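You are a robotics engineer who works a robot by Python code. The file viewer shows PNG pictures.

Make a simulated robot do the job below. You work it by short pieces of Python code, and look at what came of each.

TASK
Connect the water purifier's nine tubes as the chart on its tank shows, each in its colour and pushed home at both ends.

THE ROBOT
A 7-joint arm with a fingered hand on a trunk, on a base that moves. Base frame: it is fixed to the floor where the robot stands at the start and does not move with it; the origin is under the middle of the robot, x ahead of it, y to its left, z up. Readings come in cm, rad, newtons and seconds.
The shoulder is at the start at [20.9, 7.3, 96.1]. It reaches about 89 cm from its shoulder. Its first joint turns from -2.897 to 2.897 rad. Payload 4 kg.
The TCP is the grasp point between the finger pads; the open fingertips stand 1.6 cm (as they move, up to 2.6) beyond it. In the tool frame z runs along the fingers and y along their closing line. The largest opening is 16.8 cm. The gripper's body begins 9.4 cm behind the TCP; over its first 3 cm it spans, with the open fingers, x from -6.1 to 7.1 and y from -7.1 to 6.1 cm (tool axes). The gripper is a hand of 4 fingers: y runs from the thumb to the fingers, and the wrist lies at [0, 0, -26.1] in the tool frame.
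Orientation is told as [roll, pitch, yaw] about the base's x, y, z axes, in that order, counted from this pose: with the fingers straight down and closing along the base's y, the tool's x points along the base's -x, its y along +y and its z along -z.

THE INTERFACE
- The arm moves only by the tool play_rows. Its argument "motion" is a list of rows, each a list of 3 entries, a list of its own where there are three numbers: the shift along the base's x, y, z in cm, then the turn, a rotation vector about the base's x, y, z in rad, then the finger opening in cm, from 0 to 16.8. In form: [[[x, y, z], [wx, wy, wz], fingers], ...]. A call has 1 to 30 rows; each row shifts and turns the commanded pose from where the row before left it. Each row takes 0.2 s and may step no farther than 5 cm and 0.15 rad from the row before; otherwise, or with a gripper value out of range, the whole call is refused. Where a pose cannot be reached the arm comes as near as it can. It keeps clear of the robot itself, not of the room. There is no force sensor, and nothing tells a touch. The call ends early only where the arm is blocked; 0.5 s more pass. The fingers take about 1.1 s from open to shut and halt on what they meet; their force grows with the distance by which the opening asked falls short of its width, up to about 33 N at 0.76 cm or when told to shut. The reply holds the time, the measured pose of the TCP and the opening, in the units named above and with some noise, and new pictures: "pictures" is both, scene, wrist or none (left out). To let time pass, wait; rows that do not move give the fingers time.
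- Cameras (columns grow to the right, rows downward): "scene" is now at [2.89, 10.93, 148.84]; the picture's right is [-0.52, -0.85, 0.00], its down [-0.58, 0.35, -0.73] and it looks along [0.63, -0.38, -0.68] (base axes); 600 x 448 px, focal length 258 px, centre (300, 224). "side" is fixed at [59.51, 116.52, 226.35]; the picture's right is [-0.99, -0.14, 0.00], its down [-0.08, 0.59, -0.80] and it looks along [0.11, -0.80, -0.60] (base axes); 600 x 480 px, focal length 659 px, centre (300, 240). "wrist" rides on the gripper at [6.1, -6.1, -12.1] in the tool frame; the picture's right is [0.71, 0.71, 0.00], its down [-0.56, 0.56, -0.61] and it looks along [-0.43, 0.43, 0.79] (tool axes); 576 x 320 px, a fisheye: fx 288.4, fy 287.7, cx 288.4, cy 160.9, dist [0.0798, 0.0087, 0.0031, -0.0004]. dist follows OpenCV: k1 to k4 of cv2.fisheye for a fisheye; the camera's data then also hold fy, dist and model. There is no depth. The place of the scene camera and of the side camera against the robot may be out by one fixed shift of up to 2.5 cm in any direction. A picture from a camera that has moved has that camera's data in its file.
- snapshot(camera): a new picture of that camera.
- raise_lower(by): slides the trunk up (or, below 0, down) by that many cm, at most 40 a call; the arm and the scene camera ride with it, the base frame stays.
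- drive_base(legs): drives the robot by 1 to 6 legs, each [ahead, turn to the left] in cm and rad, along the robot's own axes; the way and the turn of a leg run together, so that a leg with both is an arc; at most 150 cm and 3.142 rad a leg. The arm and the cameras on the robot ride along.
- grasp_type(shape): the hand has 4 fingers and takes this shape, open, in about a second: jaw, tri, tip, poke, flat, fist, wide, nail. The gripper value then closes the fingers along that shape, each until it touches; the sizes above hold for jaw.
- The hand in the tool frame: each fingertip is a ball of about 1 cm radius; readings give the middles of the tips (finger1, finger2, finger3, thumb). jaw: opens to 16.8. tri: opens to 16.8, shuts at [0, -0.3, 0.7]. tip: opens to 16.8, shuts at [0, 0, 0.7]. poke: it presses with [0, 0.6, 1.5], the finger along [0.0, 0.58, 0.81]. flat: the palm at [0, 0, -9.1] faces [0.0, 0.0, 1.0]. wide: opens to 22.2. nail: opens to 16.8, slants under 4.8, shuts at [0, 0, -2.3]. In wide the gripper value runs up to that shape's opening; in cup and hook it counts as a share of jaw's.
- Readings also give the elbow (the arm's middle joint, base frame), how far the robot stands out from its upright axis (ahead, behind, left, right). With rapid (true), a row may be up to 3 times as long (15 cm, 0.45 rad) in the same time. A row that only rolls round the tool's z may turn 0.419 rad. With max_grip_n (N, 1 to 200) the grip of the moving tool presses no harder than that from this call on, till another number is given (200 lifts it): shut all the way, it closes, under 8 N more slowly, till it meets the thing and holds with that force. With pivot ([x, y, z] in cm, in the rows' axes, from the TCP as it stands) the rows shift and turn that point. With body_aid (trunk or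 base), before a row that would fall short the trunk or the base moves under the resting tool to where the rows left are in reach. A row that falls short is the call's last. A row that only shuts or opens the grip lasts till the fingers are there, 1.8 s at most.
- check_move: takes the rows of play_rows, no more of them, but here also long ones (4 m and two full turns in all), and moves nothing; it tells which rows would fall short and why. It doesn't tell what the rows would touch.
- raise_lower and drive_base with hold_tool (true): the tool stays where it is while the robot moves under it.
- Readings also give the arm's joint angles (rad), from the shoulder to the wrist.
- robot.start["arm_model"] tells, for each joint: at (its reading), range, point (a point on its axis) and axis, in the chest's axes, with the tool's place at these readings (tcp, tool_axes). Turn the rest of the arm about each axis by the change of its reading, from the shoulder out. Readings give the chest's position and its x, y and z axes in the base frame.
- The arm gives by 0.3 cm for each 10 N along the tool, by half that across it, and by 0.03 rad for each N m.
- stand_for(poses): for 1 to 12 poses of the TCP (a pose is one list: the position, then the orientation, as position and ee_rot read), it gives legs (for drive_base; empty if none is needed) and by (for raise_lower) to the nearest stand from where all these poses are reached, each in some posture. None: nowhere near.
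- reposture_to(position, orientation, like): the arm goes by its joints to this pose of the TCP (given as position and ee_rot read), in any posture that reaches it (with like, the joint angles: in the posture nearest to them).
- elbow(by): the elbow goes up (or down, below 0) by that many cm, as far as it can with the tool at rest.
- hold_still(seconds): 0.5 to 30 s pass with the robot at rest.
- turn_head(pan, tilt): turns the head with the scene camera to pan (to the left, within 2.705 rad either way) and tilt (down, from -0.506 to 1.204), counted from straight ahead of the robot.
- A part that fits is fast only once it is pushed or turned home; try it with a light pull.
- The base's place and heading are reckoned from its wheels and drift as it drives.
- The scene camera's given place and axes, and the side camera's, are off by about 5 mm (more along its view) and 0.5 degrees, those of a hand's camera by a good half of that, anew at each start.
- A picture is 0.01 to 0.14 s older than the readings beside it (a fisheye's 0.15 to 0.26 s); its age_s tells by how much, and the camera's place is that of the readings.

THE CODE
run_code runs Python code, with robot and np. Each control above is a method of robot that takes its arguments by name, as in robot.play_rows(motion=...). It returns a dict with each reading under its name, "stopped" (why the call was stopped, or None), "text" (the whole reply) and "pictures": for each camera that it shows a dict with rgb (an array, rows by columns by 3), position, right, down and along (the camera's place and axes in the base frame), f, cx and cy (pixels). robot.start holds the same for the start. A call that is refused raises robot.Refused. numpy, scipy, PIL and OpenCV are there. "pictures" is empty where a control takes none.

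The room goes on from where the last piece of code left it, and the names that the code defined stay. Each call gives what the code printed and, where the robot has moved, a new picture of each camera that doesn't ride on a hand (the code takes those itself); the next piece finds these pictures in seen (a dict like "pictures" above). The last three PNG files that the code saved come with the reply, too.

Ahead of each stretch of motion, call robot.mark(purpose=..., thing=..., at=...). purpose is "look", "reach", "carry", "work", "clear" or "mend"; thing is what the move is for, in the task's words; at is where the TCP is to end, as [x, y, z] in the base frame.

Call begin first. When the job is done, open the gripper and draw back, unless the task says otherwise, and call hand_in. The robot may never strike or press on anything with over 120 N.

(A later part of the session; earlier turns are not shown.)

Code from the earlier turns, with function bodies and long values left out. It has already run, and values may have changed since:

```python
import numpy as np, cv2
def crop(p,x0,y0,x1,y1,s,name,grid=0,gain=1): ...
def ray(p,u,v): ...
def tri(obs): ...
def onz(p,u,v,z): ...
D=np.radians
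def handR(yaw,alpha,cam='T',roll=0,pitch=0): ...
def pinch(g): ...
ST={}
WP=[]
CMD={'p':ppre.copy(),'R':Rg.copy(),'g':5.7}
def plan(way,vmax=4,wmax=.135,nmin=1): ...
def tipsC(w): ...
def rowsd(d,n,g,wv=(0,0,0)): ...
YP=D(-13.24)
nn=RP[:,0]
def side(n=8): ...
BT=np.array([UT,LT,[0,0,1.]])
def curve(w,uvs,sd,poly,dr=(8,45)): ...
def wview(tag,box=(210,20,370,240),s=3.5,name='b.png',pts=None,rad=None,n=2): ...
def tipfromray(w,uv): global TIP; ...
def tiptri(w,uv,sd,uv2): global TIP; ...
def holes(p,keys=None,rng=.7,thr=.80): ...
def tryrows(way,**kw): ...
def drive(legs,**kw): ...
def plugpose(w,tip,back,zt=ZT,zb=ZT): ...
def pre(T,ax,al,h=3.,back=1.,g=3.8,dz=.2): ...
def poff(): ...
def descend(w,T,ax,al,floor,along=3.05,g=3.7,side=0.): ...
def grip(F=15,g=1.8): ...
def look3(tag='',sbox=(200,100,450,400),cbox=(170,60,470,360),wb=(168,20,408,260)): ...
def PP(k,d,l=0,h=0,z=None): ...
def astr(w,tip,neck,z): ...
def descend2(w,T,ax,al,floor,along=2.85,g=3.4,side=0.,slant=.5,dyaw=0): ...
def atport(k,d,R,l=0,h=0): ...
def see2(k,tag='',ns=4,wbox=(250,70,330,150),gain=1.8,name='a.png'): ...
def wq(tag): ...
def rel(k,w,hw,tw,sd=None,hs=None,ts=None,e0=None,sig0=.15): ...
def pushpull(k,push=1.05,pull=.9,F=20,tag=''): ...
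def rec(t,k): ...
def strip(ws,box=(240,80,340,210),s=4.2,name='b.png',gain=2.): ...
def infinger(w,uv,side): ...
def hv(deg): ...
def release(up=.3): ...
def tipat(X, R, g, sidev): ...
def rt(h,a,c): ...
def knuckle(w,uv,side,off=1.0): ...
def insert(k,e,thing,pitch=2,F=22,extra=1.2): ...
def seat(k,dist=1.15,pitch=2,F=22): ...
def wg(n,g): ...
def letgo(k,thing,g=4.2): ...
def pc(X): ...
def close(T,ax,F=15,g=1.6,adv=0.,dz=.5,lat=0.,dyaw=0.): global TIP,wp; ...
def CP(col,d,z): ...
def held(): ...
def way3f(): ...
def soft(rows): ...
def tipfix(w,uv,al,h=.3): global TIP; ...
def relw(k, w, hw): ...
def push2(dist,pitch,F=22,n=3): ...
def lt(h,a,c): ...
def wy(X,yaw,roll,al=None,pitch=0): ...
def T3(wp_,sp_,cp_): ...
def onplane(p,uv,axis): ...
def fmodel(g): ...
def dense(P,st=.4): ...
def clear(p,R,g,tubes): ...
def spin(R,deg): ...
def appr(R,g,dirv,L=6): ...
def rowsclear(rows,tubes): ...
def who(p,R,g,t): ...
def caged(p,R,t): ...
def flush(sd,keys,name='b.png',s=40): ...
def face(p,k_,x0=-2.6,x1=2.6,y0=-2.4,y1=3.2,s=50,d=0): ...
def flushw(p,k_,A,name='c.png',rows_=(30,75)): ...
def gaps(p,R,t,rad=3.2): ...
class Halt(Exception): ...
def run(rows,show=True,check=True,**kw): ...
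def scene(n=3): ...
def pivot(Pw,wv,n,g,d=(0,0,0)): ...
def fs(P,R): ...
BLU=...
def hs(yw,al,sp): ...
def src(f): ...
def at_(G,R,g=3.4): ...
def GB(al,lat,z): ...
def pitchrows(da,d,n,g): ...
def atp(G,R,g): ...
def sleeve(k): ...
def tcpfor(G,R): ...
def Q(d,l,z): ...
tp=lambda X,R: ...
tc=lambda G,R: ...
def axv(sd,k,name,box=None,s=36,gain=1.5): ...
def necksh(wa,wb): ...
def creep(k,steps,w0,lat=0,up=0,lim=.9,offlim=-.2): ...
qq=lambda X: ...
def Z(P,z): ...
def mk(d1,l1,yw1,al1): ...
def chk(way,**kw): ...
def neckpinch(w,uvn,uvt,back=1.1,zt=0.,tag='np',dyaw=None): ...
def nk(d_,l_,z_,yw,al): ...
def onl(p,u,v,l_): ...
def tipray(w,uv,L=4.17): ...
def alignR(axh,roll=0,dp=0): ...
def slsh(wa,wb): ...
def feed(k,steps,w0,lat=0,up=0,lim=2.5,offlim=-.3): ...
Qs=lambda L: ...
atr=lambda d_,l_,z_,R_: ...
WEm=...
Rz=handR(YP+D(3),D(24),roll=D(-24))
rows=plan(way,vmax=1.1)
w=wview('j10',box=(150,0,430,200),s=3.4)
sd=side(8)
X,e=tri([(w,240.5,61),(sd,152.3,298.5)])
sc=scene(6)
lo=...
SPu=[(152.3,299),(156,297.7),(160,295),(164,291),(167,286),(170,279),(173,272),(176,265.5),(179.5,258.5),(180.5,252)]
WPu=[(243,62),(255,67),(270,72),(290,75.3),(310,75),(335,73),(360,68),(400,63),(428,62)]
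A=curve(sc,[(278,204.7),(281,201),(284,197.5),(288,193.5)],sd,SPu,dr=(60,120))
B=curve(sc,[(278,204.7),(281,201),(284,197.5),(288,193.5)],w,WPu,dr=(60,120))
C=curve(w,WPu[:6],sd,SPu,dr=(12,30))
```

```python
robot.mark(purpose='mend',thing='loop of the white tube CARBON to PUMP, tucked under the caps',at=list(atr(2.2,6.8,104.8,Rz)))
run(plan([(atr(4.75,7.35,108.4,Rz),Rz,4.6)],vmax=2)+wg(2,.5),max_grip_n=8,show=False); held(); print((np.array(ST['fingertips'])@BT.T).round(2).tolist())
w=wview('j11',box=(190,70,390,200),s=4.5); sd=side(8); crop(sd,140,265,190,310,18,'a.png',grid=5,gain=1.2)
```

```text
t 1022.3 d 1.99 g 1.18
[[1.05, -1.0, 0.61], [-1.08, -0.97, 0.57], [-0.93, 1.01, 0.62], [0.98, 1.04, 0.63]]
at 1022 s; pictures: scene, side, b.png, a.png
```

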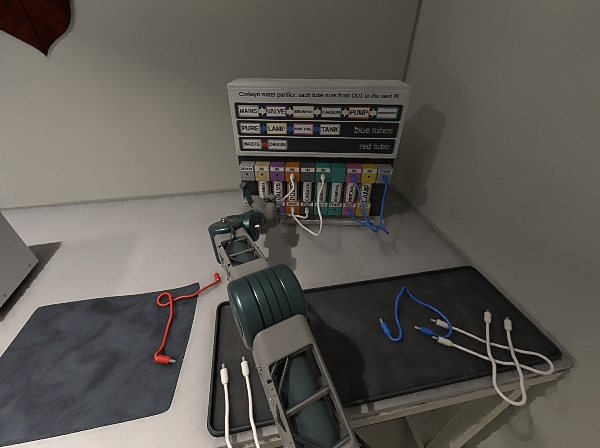

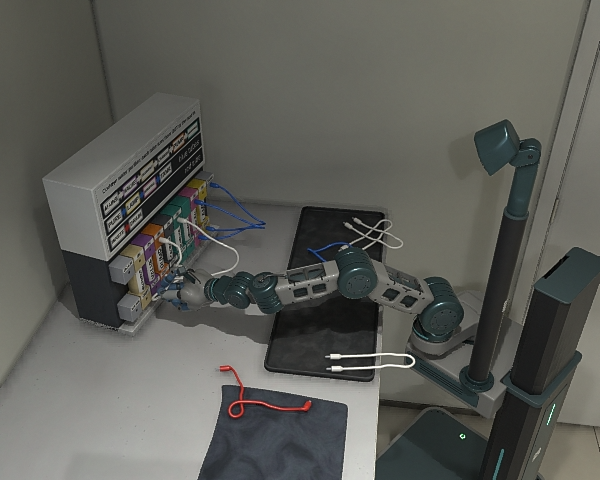

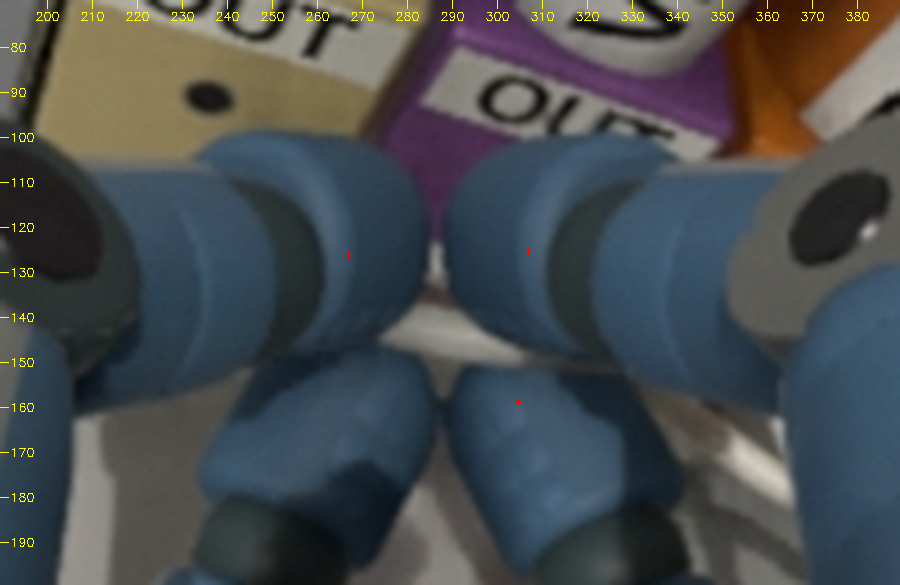

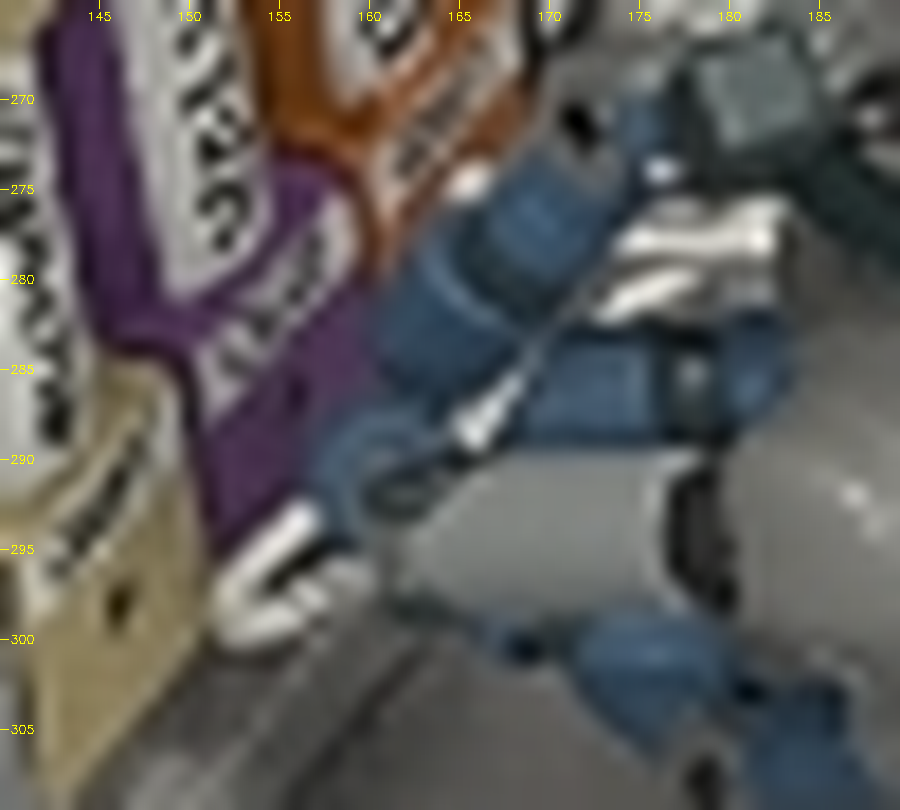

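```python
Ra=handR(YP+D(3),D(37),roll=D(-24))
way=[(atr(4.5,7.1,106.2,Ra),Ra,.5),(atr(2.3,6.9,106.0,Ra),Ra,.5)]
rows=plan(way[:1],vmax=1.1); run(rows,show=False); rows=plan(way[1:],vmax=1.1); print(rowsclear(rows,{'we':WEm})); run(rows,show=False)
w=wq('j12'); print(w['pt']-CMD['p'],ST['gripper_width']); sd=side(6); crop(sd,135,265,195,318,15,'c.png',grid=5,gain=1.2)
robot.mark(purpose='clear',thing='loop of the white tube CARBON to PUMP',at=list(atr(12,7,110,Ra)))
run(rowsd([0,0,.2],1,2.4)+rowsd(-nn*.5+[0,0,.6],1,4.6)+rowsd(-nn*3.5+[0,0,2.2],2,4.6)+rowsd(-nn*4+[0,0,3],1,4.6),show=False,check=False)
w=wview('j13',box=(150,0,430,200),s=3.4); sd=side(8); crop(sd,135,235,205,318,11,'a.png',grid=5,gain=1.2)
```

```text
{'we': 3.9, 'tab': 4.8, 'face': 0.6}
Traceback (most recent call last):
  File "code483", line 3, in <module>
    rows=plan(way[:1],vmax=1.1); run(rows,show=False); rows=plan(way[1:],vmax=1.1); print(rowsclear(rows,{'we':WEm})); run(rows,show=False)
                                                                                                                       ~~~^^^^^^^^^^^^^^^^^
  File "code225", line 5, in run
    if not t.startswith('every row'): raise Halt('NOT RUN: '+t[:400])
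                                      ^^^^^^^^^^^^^^^^^^^^^^^^^^^^^^^
Halt: NOT RUN: would fall short: row 1, 2, 3 (row 1: the arm can't take that pose from this posture; short by 0.5 cm and 0.0 rad; no clear posture reaches the last pose from here; it does with the base 10.0 cm ahead and 0.0 to the left; it does with the tool turned by [0.087, -0.122, 0.209] rad about the base axes; with body_aid the robot looks for a place from which the rows are in reach)
fingertips at the last
at 1024 s; pictures: scene, side
```

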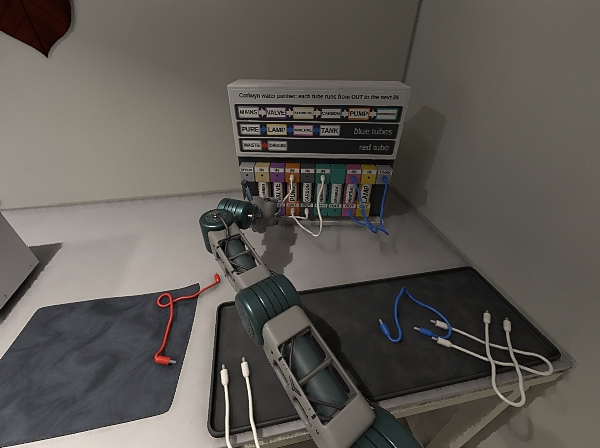

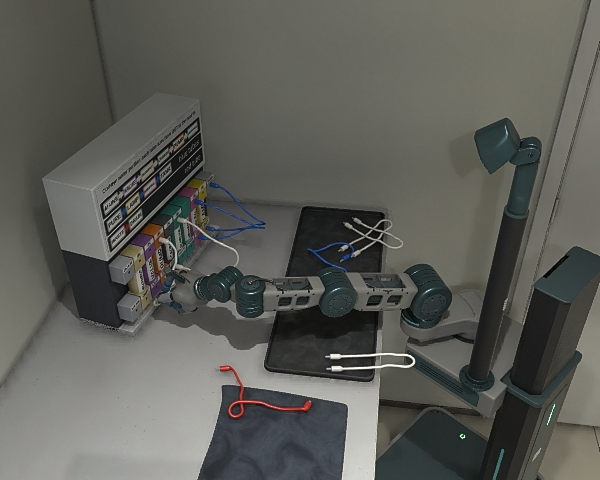

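```python
Ra=handR(YP+D(13),D(32),roll=D(-22))
rows=plan([(atr(2.3,6.9,105.85,Ra),Ra,.5)],vmax=1.1,wmax=.08); print(rowsclear(rows,{'we':WEm})); run(rows,show=False)
w=wq('j12'); print(w['pt']-CMD['p'],ST['gripper_width']); sd=side(6); crop(sd,135,265,195,318,15,'c.png',grid=5,gain=1.2)
robot.mark(purpose='clear',thing='loop of the white tube CARBON to PUMP',at=list(atr(12,7,110,Ra)))
run(rowsd([0,0,.2],1,2.4)+rowsd(-nn*.5+[0,0,.6],1,4.6)+rowsd(-nn*3.5+[0,0,2.2],2,4.6)+rowsd(-nn*4+[0,0,3],1,4.6),show=False,check=False)
w=wview('j13',box=(150,0,430,200),s=3.4); sd=side(8); crop(sd,135,235,205,318,11,'a.png',grid=5,gain=1.2)
```

```text
{'we': 2.5, 'tab': 4.3, 'face': 0.6}
[-0.11 -0.48  0.11] 1.18
at 1026 s; pictures: scene, side, c.png, b.png, a.png
```

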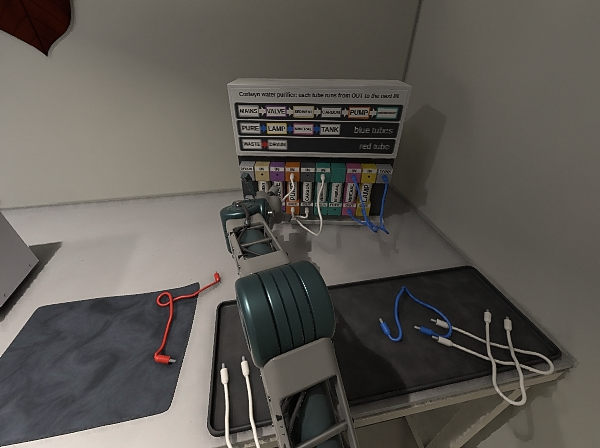

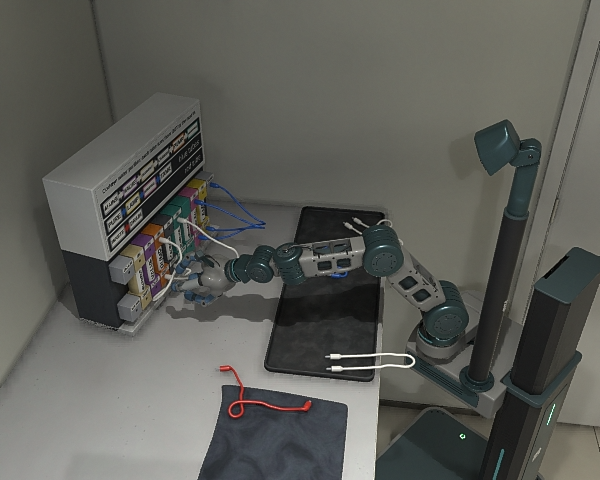

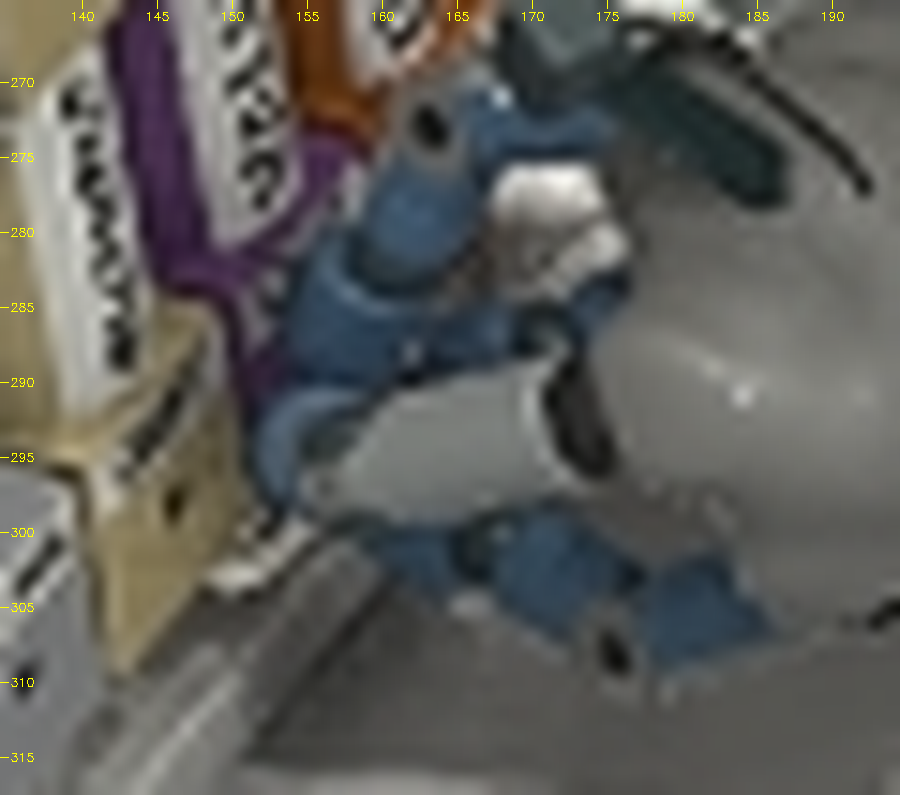

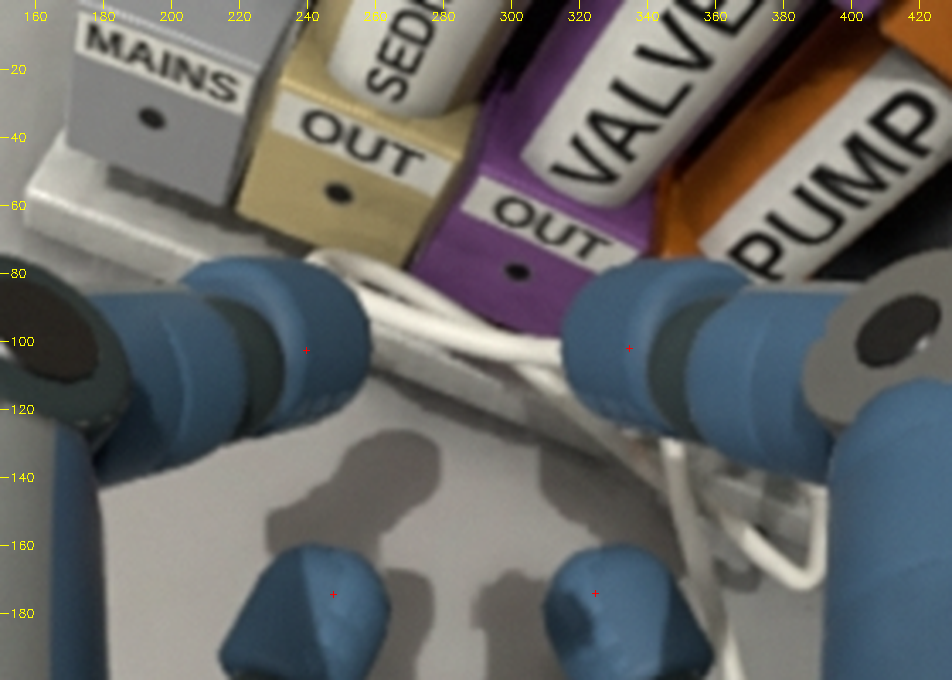

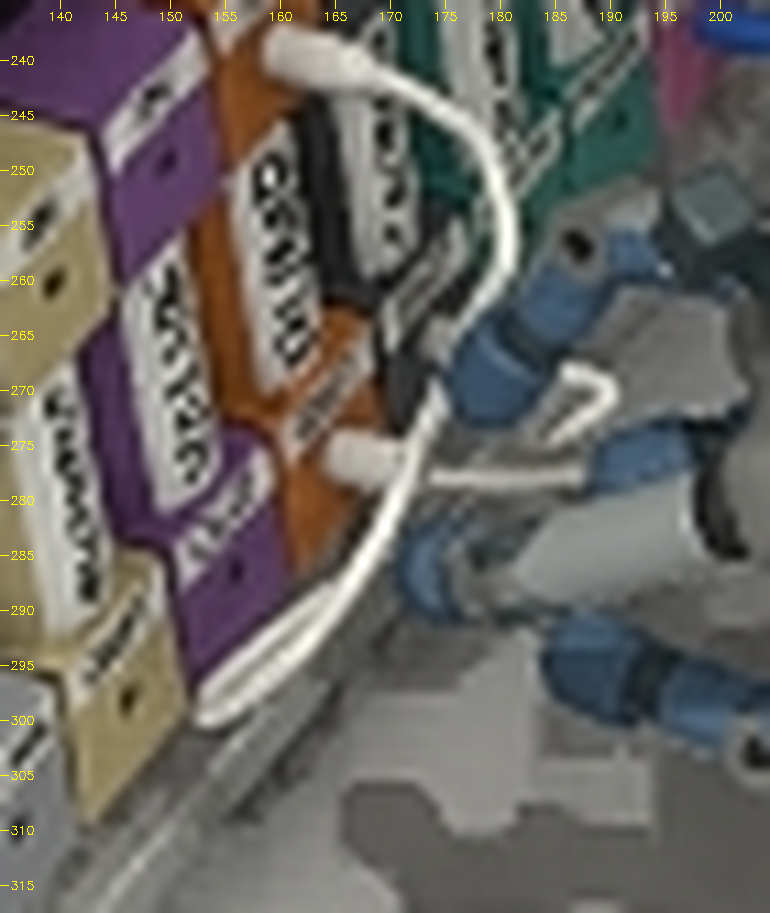

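```python
X,e=tri([(w,240.5,77.5),(sd,153,299.4)]); print('apex',qq(X),e)
sc=scene(6); crop(sc,255,185,315,225,16,'b.png',grid=5,gain=1.2)
for uv in [(250,76),(265,82),(280,90)]:
    o,d=ray(w,*uv); print(qq(np.array([o+d*(z-o[2])/d[2] for z in (104,104.5,105,105.5,106)])).tolist())
for uv in [(153,297.7),(155.5,295),(158,292.7),(162,289.7)]:
    o,d=ray(sd,*uv); print(qq(np.array([o+d*(z-o[2])/d[2] for z in (104,104.5,105,105.5,106)])).tolist())
```

```text
apex [[  2.11   9.6  105.51]] [0.42, 0.42]
[[0.91, 8.87, 104.0], [1.31, 8.89, 104.5], [1.71, 8.92, 105.0], [2.11, 8.95, 105.5], [2.51, 8.97, 106.0]]
[[0.89, 7.41, 104.0], [1.28, 7.47, 104.5], [1.68, 7.53, 105.0], [2.08, 7.59, 105.5], [2.48, 7.65, 106.0]]
[[1.06, 5.87, 104.0], [1.45, 5.97, 104.5], [1.85, 6.07, 105.0], [2.24, 6.16, 105.5], [2.64, 6.26, 106.0]]
[[0.17, 7.34, 104.0], [0.52, 7.8, 104.5], [0.87, 8.27, 105.0], [1.23, 8.74, 105.5], [1.58, 9.2, 106.0]]
[[0.23, 6.12, 104.0], [0.58, 6.59, 104.5], [0.93, 7.06, 105.0], [1.29, 7.53, 105.5], [1.64, 8.0, 106.0]]
[[0.38, 5.03, 104.0], [0.73, 5.51, 104.5], [1.08, 5.98, 105.0], [1.43, 6.46, 105.5], [1.79, 6.93, 106.0]]
[[0.76, 3.53, 104.0], [1.11, 4.01, 104.5], [1.47, 4.49, 105.0], [1.82, 4.97, 105.5], [2.17, 5.45, 106.0]]
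at 1026 s; pictures: b.png
```

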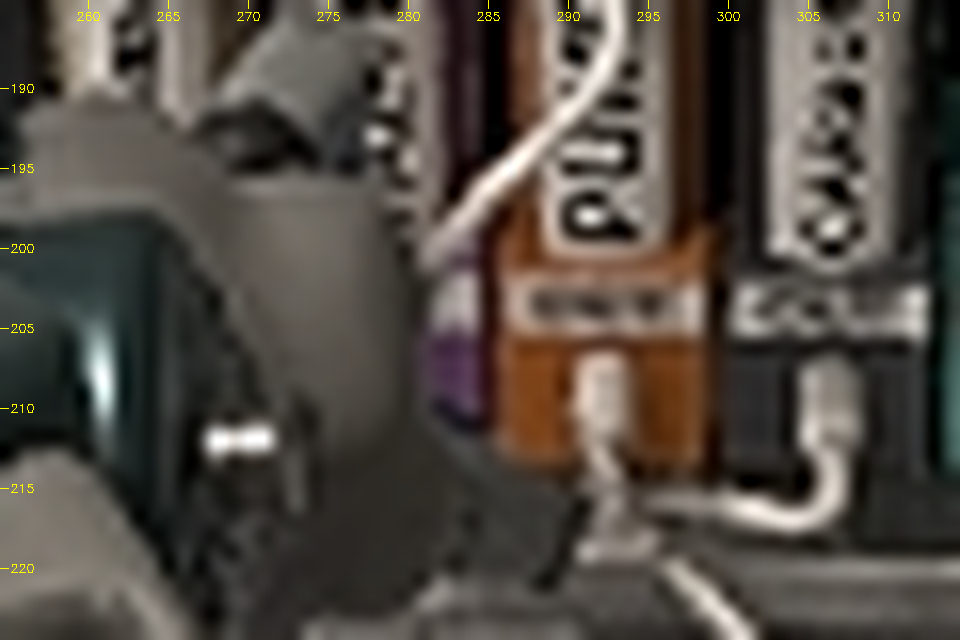

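```python
N=np.array([60.65,-61.9,100.1]); hd=D(-42); ax=np.array([np.cos(hd),np.sin(hd),0]); Rn=handR(hd,D(44))
R1=handR(YP,D(36),roll=D(-10)); R2=handR(D(-30),D(40))
way=[(at_([95,-22,123],R1),R1,3.4),(at_([76,-46,118],R2),R2,3.4),(at_(Z(N-2*ax,106),Rn),Rn,3.4),(at_(Z(N-1.8*ax,102.2),Rn),Rn,3.4)]
rows=plan(way,vmax=4.5); rows=[[a,b,3.4] for a,b,c in rows]; print(len(rows),rowsclear(rows,{'we':WEm,'bl':BLU if isinstance(BLU,np.ndarray) else np.vstack(list(BLU))}),robot.check_move(motion=rows)['text'][:300])
```

```text
20 {'we': 6.4, 'bl': 9.2, 'tab': 2.1, 'face': 8.2} every row is in reach
fingertips at the last pose, as now bent (base frame): [[59.8, -64.9, 105.3], [57.5, -62.7, 102.0], [60.5, -59.2, 101.9], [63.0, -61.4, 105.2]]
at 1026 s; pictures: scene, side
```

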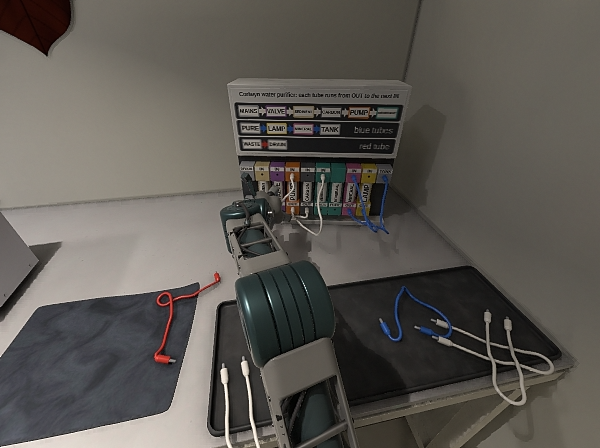

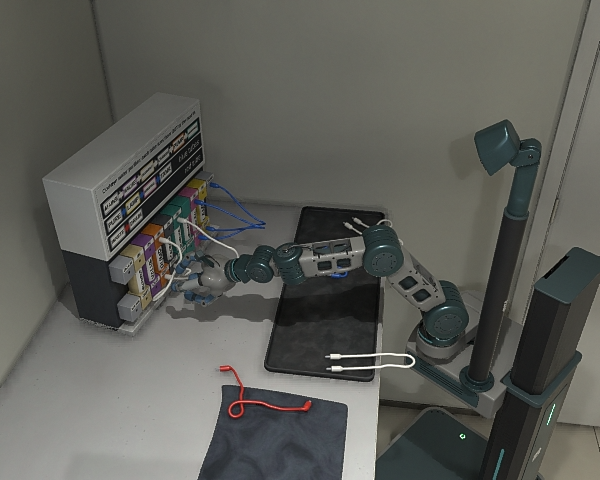

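```python
robot.mark(purpose='reach',thing='white tube for VALVE OUT to SEDIMENT IN',at=list(at_(Z(N-1.05*ax,100.3),Rn,.5)))
run(rows,show=False,check=False); w=wview('k1',box=(210,40,370,240),s=4); print(tipsC(w),ST['elbow'] if 'elbow' in ST else '')
sc=scene(8); sd=side(10); crop(sc,255,185,315,225,16,'a.png',grid=5,gain=1.2)
```

```text
[[ 59.88 -64.07 104.79]
 [ 57.97 -62.58 102.06]
 [ 60.5  -59.81 102.06]
 [ 62.39 -61.41 104.78]] [43.56, -25.47, 136.51]
at 1031 s; pictures: scene, side, b.png, a.png
```

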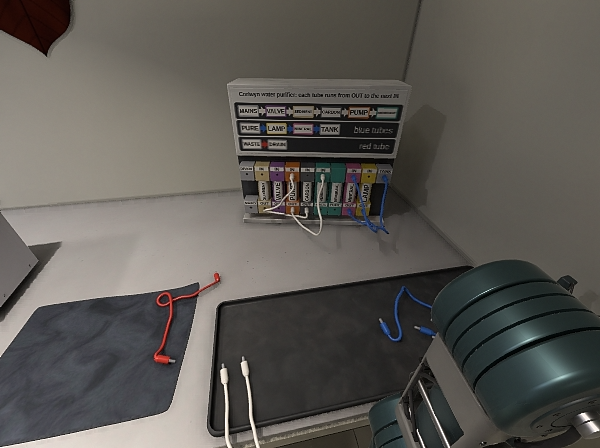

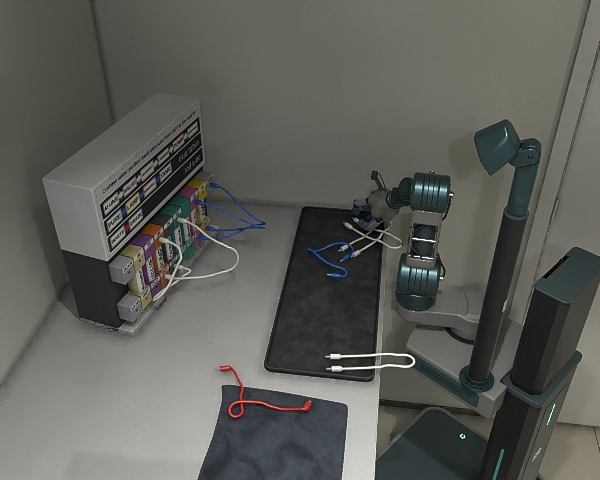

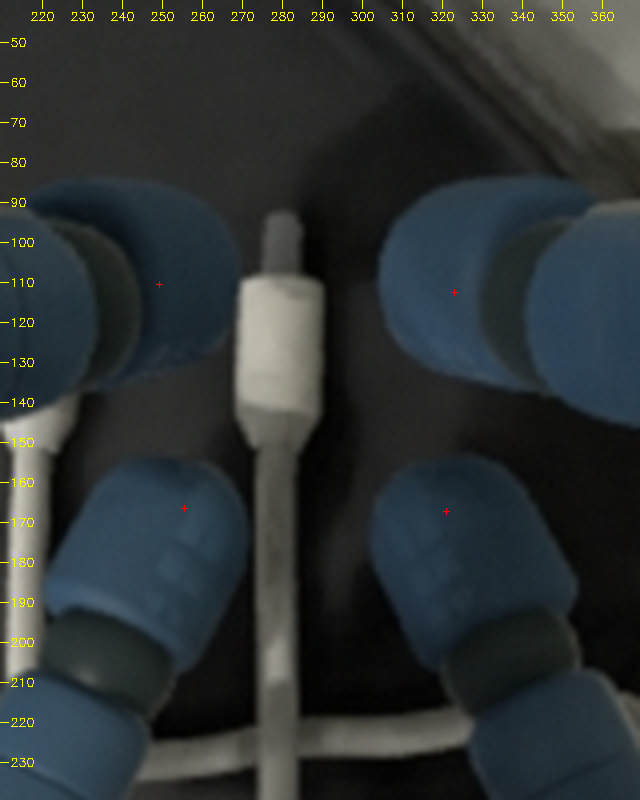

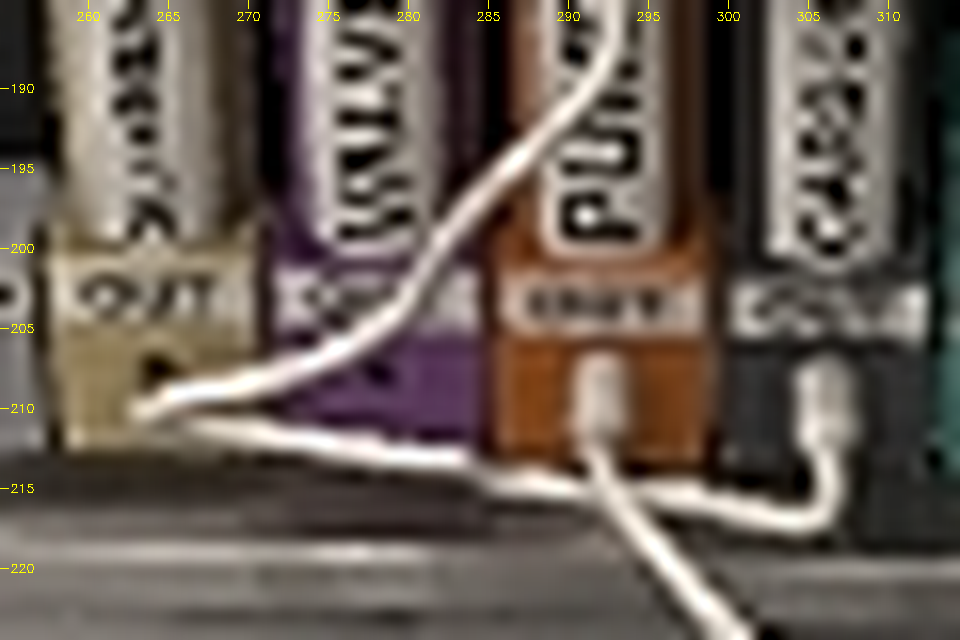

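```python
X,e=tri([(sc,263.5,210.2),(sd,153,299.5)]); print('apex',qq(X),e)
lo=curve(sc,[(268,211.3),(273,212),(278,212.8),(283,213.3)],sd,[(153,297.7),(155.5,295),(158,292.7),(162,289.7),(166,286.7),(171,283.7)],dr=(60,120)); print(qq(lo))
up=curve(sc,[(267,209),(271,208),(275,206.5),(279,204),(283,198.5)],sd,[(153,299.8),(157,298),(161,294.8),(164.5,290.5),(168,285),(171,278.5),(174,271)],dr=(60,120)); print(qq(up))
T=onz(w,280,92,100.15); print('len',np.linalg.norm(T-onz(w,279,151.5,100.1)))
w=neckpinch(w,(279,151.5),(278.7,190),back=1.05,zt=.4,tag='k2')
```

```text
apex [[  2.08  10.   106.21]] [0.03, 0.03]
[[  1.15   8.59 105.22]
 [  0.74   6.88 104.71]
 [  0.87   5.08 104.5 ]
 [  1.74   3.18 104.91]]
[[  4.68   8.23 108.43]
 [  4.89   6.81 108.99]
 [  4.99   5.41 109.69]
 [  5.17   4.   110.81]
 [  4.74   2.65 112.69]]
len 4.0720396057366886
neck [[ 41.96 -52.76 100.1 ]] dyaw -0.1 move [ 0.54  0.33 -1.96]
t 1032.3 d 1.81 g 0.89
[[ 42.43 -53.21 101.74]
 [ 43.39 -52.95 100.47]
 [ 42.54 -51.36 100.39]
 [ 41.66 -52.01 101.76]] [[0.7, -0.69, 0.41], [-0.88, -0.92, 0.6], [-0.95, 0.89, 0.64], [0.79, 0.74, 0.47]]
at 1033 s; pictures: scene, side, b.png
```

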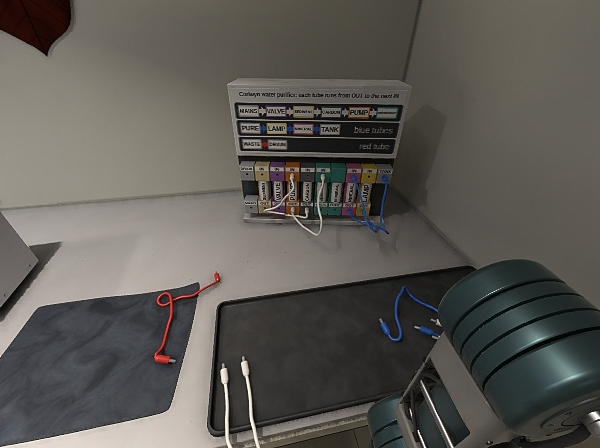

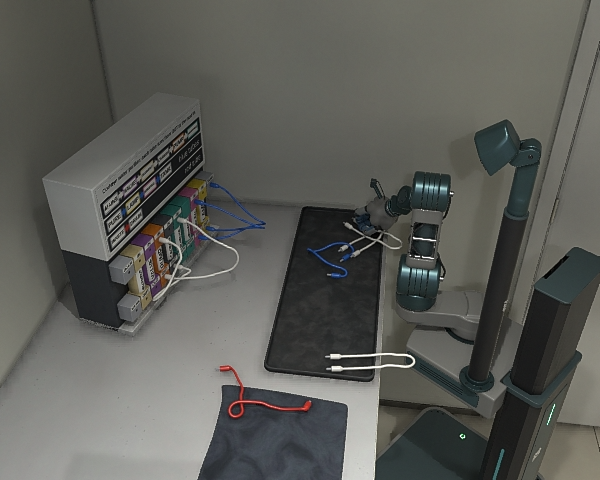

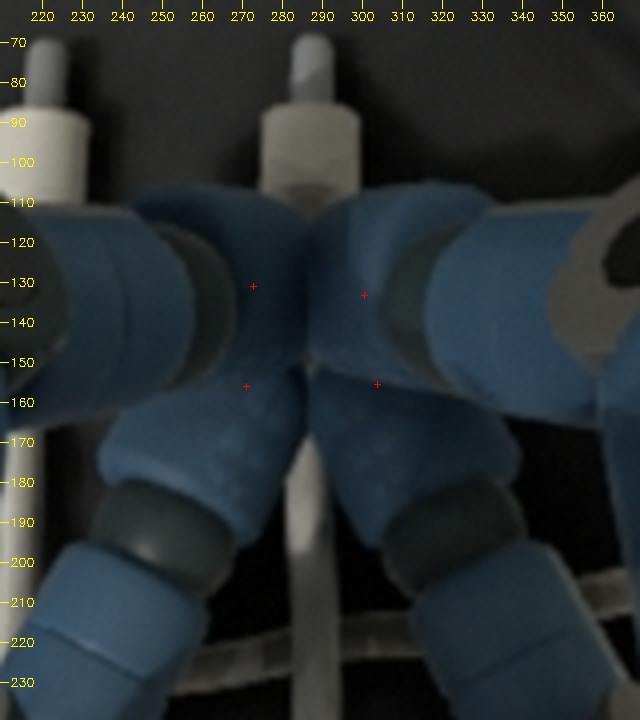

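```python
wk=w; T=onz(w,287.5,68,100.15); a=CMD['R'][:,2].copy(); a[2]=0; a/=np.linalg.norm(a); NK=w['Rt'].T@(T-4.17*a-w['pt']); print('neck in hand',BT@NK)
robot.mark(purpose='carry',thing='white tube for VALVE OUT',at=list(PP('b2',6)))
run(rowsd([0,0,1],1,.5)+rowsd([.3,0,4],2,.5),show=False); held(); w=wview('k3',box=(210,40,370,240),s=4)
sd=side(6); crop(sd,320,170,430,270,8,'a.png',grid=10,gain=1.4)
```

```text
neck in hand [-0.25 -0.01  1.71]
t 1034.0 d 1.81 g 1.02
at 1036 s; pictures: scene, side, b.png, a.png
```

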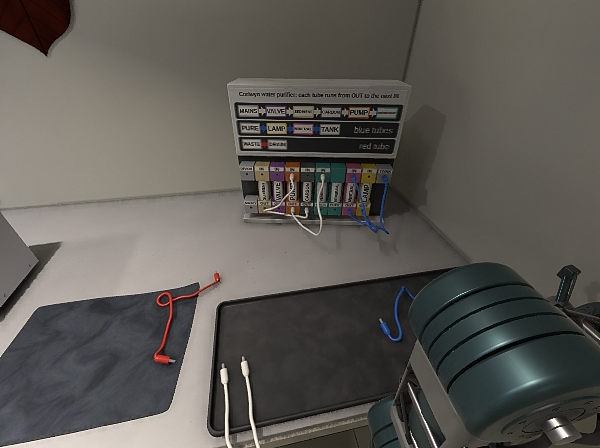

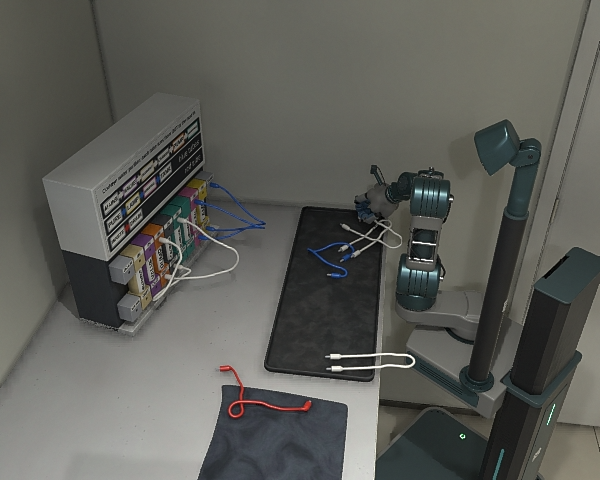

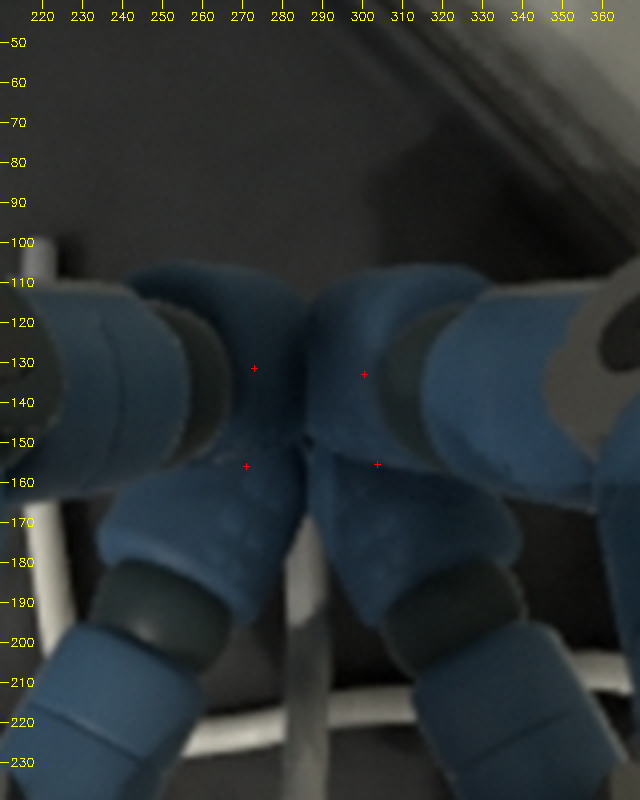

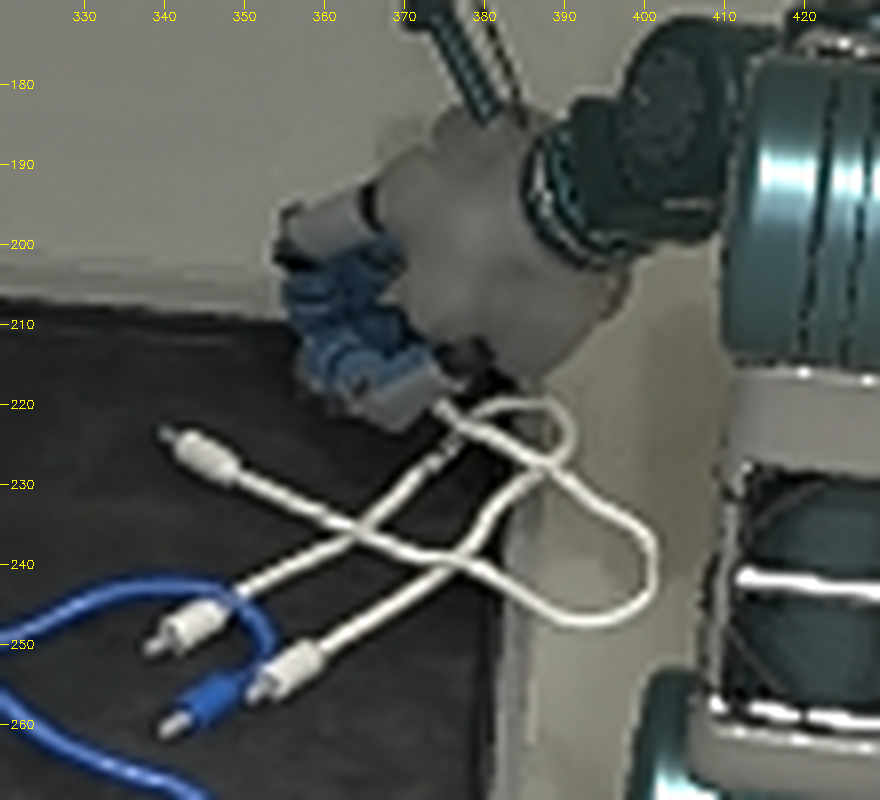

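```python
ax=a.copy(); R_=CMD['R']; p0=CMD['p'].copy(); zf=p0[2]-5+.15   # height with the plug flat
way=[(Z(p0+3.6*ax,zf+4.1),R_,.5),(Z(p0+3.9*ax,zf+3.25),R_,.5)]
robot.mark(purpose='mend',thing='white plug, laid straight for a closer pinch',at=list(Z(p0+.5*ax,zf)))
run(plan(way,vmax=1.8),show=False)
way=[(Z(p0+2.5*ax,zf+3.0),R_,.5),(Z(p0+1.1*ax,zf+2.1),R_,.5),(Z(p0+.5*ax,zf+.9),R_,.5),(Z(p0+.4*ax,zf),R_,.5)]
run(plan(way,vmax=1.2),show=False); held(); w=wview('k4',box=(210,40,370,240),s=4); print(tipsC(w)[:,2])
```

```text
t 1039.0 d 1.81 g 1.03
[101.9  100.64 100.56 101.94]
at 1039 s; pictures: scene, side, b.png
```

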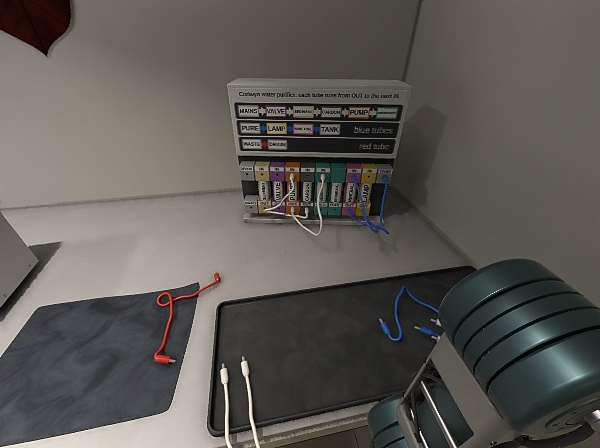

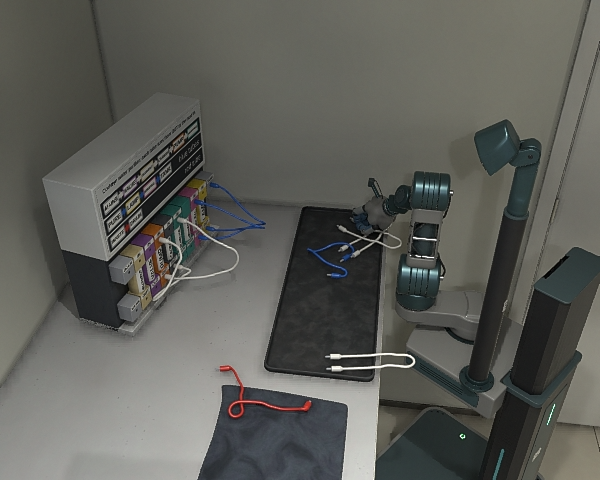

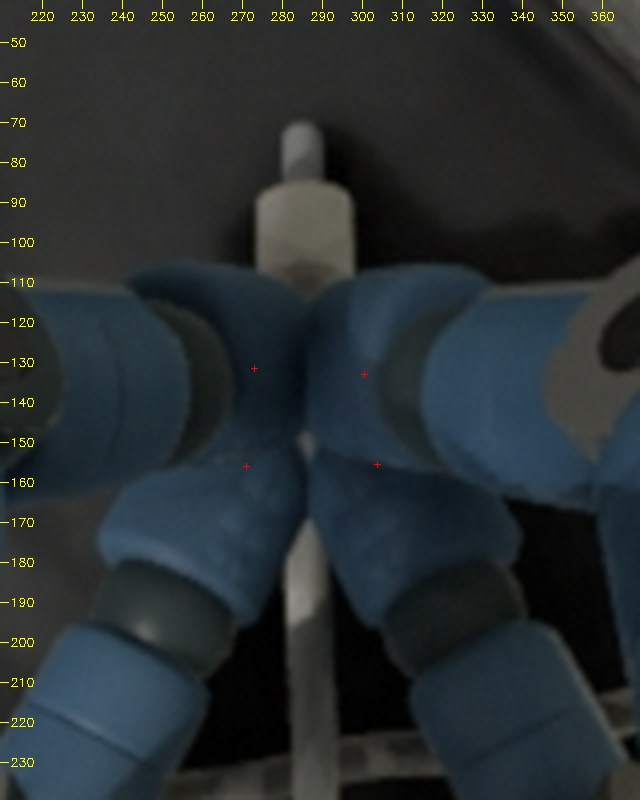

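```python
def neckof(w,uvtip,zt=0.):
    T=onz(w,*uvtip,99.75+zt); a=CMD['R'][:,2].copy(); a[2]=0; a/=np.linalg.norm(a); N=T-4.17*a; m=tipsC(w)[1:3].mean(0); print('neck ahead of tips',round((N-m)@a,2),'h',round(m[2]-N[2],2),'hand',BT@(w['Rt'].T@(N-w['pt']))); return N,a,(N-m)@a
def regrip(adv,zt=0.,tag='rg',lat=0.):
    R=CMD['R']; a=R[:,2].copy(); a[2]=0; a/=np.linalg.norm(a); G=CMD['p']+R@pinch(.5); lv=np.array([-a[1],a[0],0])*lat
    p1=at_(Z(G,100.1+zt),R,2.4); p2=at_(Z(G+adv*a+lv,100.1+zt),R,2.4); p3=at_(Z(G+adv*a+lv,99.88+zt),R,.5)
    run(rowsd(p1-CMD['p'],1,2.4)+rowsd(p2-p1,1,2.4)+rowsd(p3-p2,1,.5)+wg(2,.5),max_grip_n=10,show=False,check=False); held()
    w=wview(tag,box=(230,50,350,200),s=5); print((np.array(ST['fingertips'])@BT.T).round(2).tolist()); return w
N,a,al=neckof(w,(285,69.5),.4)
w=regrip(al-.78,.4,'k5')
```

```text
neck ahead of tips 1.22 h 0.45 hand [-0.38  0.12  1.81]
t 1040.4 d 1.81 g 0.84
[[0.66, -0.62, 0.43], [-0.88, -0.92, 0.6], [-0.95, 0.89, 0.64], [0.7, 0.73, 0.53]]
at 1041 s; pictures: scene, side, b.png
```

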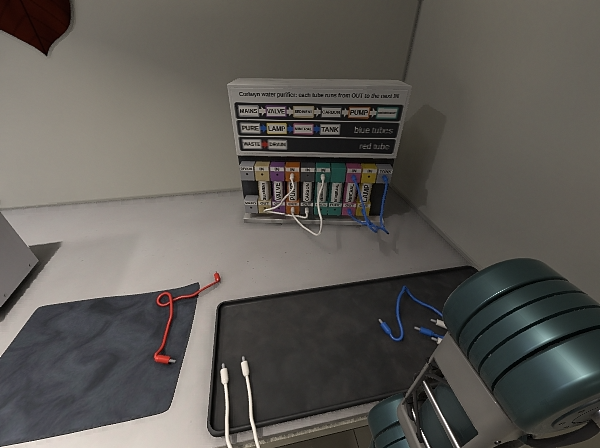

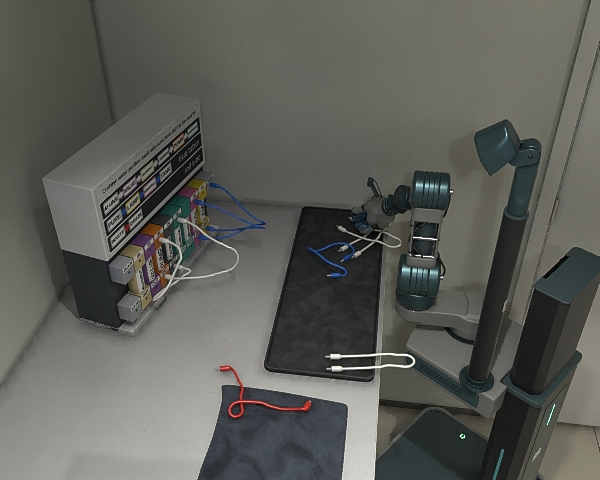

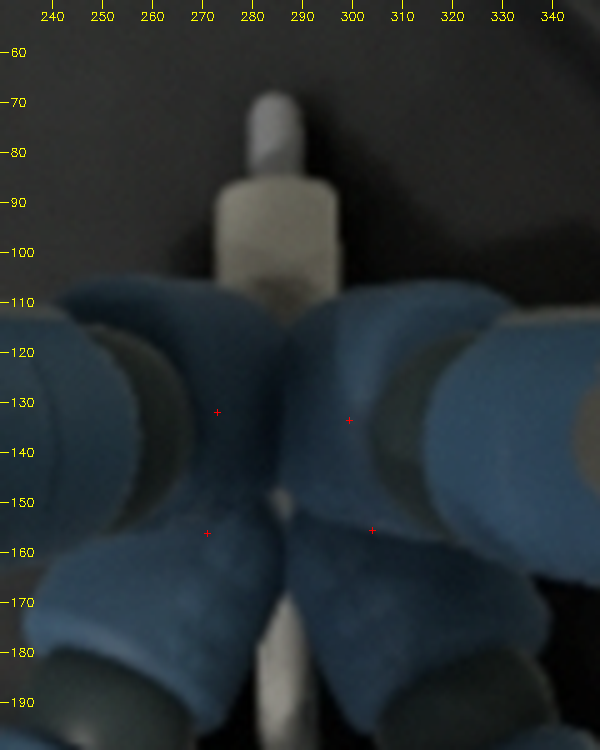

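```python
R=CMD['R']; G=CMD['p']+R@pinch(.5); p1=at_(Z(G,100.55),R,3.0)
run(rowsd(p1-CMD['p'],1,3.0)+wg(1,3.0),show=False,check=False); w=wview('k6',box=(230,60,350,200),s=5); print(tipsC(w)[:,2],(np.array(ST['fingertips'])@BT.T).round(2).tolist())
```

```text
[103.15 100.66 100.64 103.09] [[1.74, -1.65, 0.67], [-1.84, -1.8, 0.56], [-1.79, 1.83, 0.64], [1.68, 1.65, 0.7]]
at 1042 s; pictures: scene, side, b.png
```

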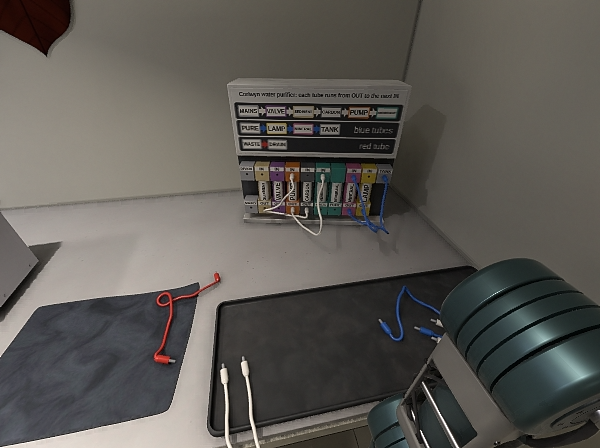

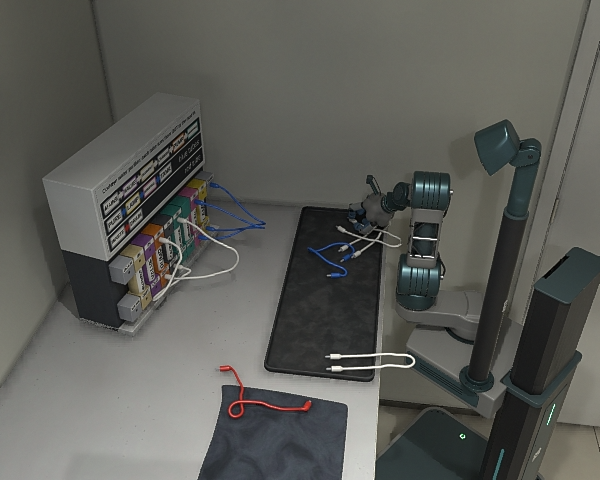

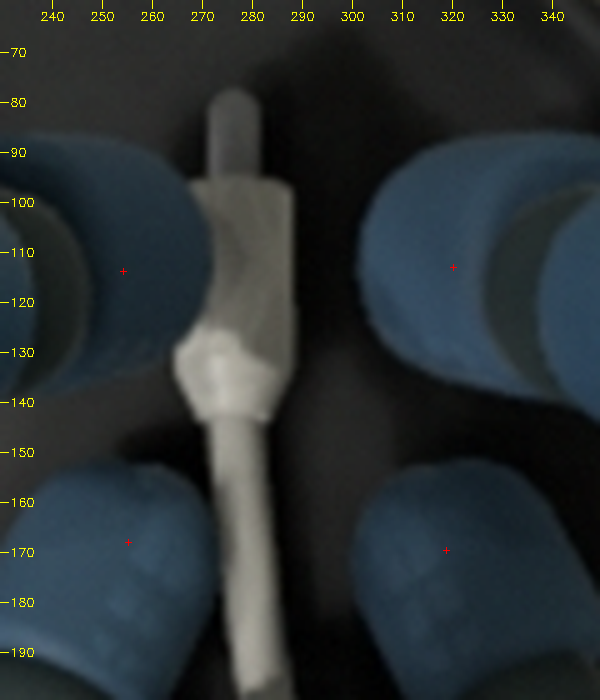

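```python
N,a,al=neckof(w,(276.2,77.5),.4); print(np.linalg.norm(onz(w,276.2,77.5,100.15)-onz(w,276.5,143,100.1)))
lv=np.array([-a[1],a[0],0]); m=tipsC(w)[1:3].mean(0); print('lat',(N-m)@lv)
run(rowsd(lv*.55,1,3.0)+rowsd((al-.75)*a+[0,0,-.1],1,3.0)+wg(1,3.0),show=False,check=False); w=wview('k7',box=(230,60,350,200),s=5)
```

```text
neck ahead of tips 1.65 h 0.5 hand [-1.03  0.69  2.13]
4.207556645132033
lat 0.6677654839017167
at 1047 s; pictures: scene, side, b.png
```

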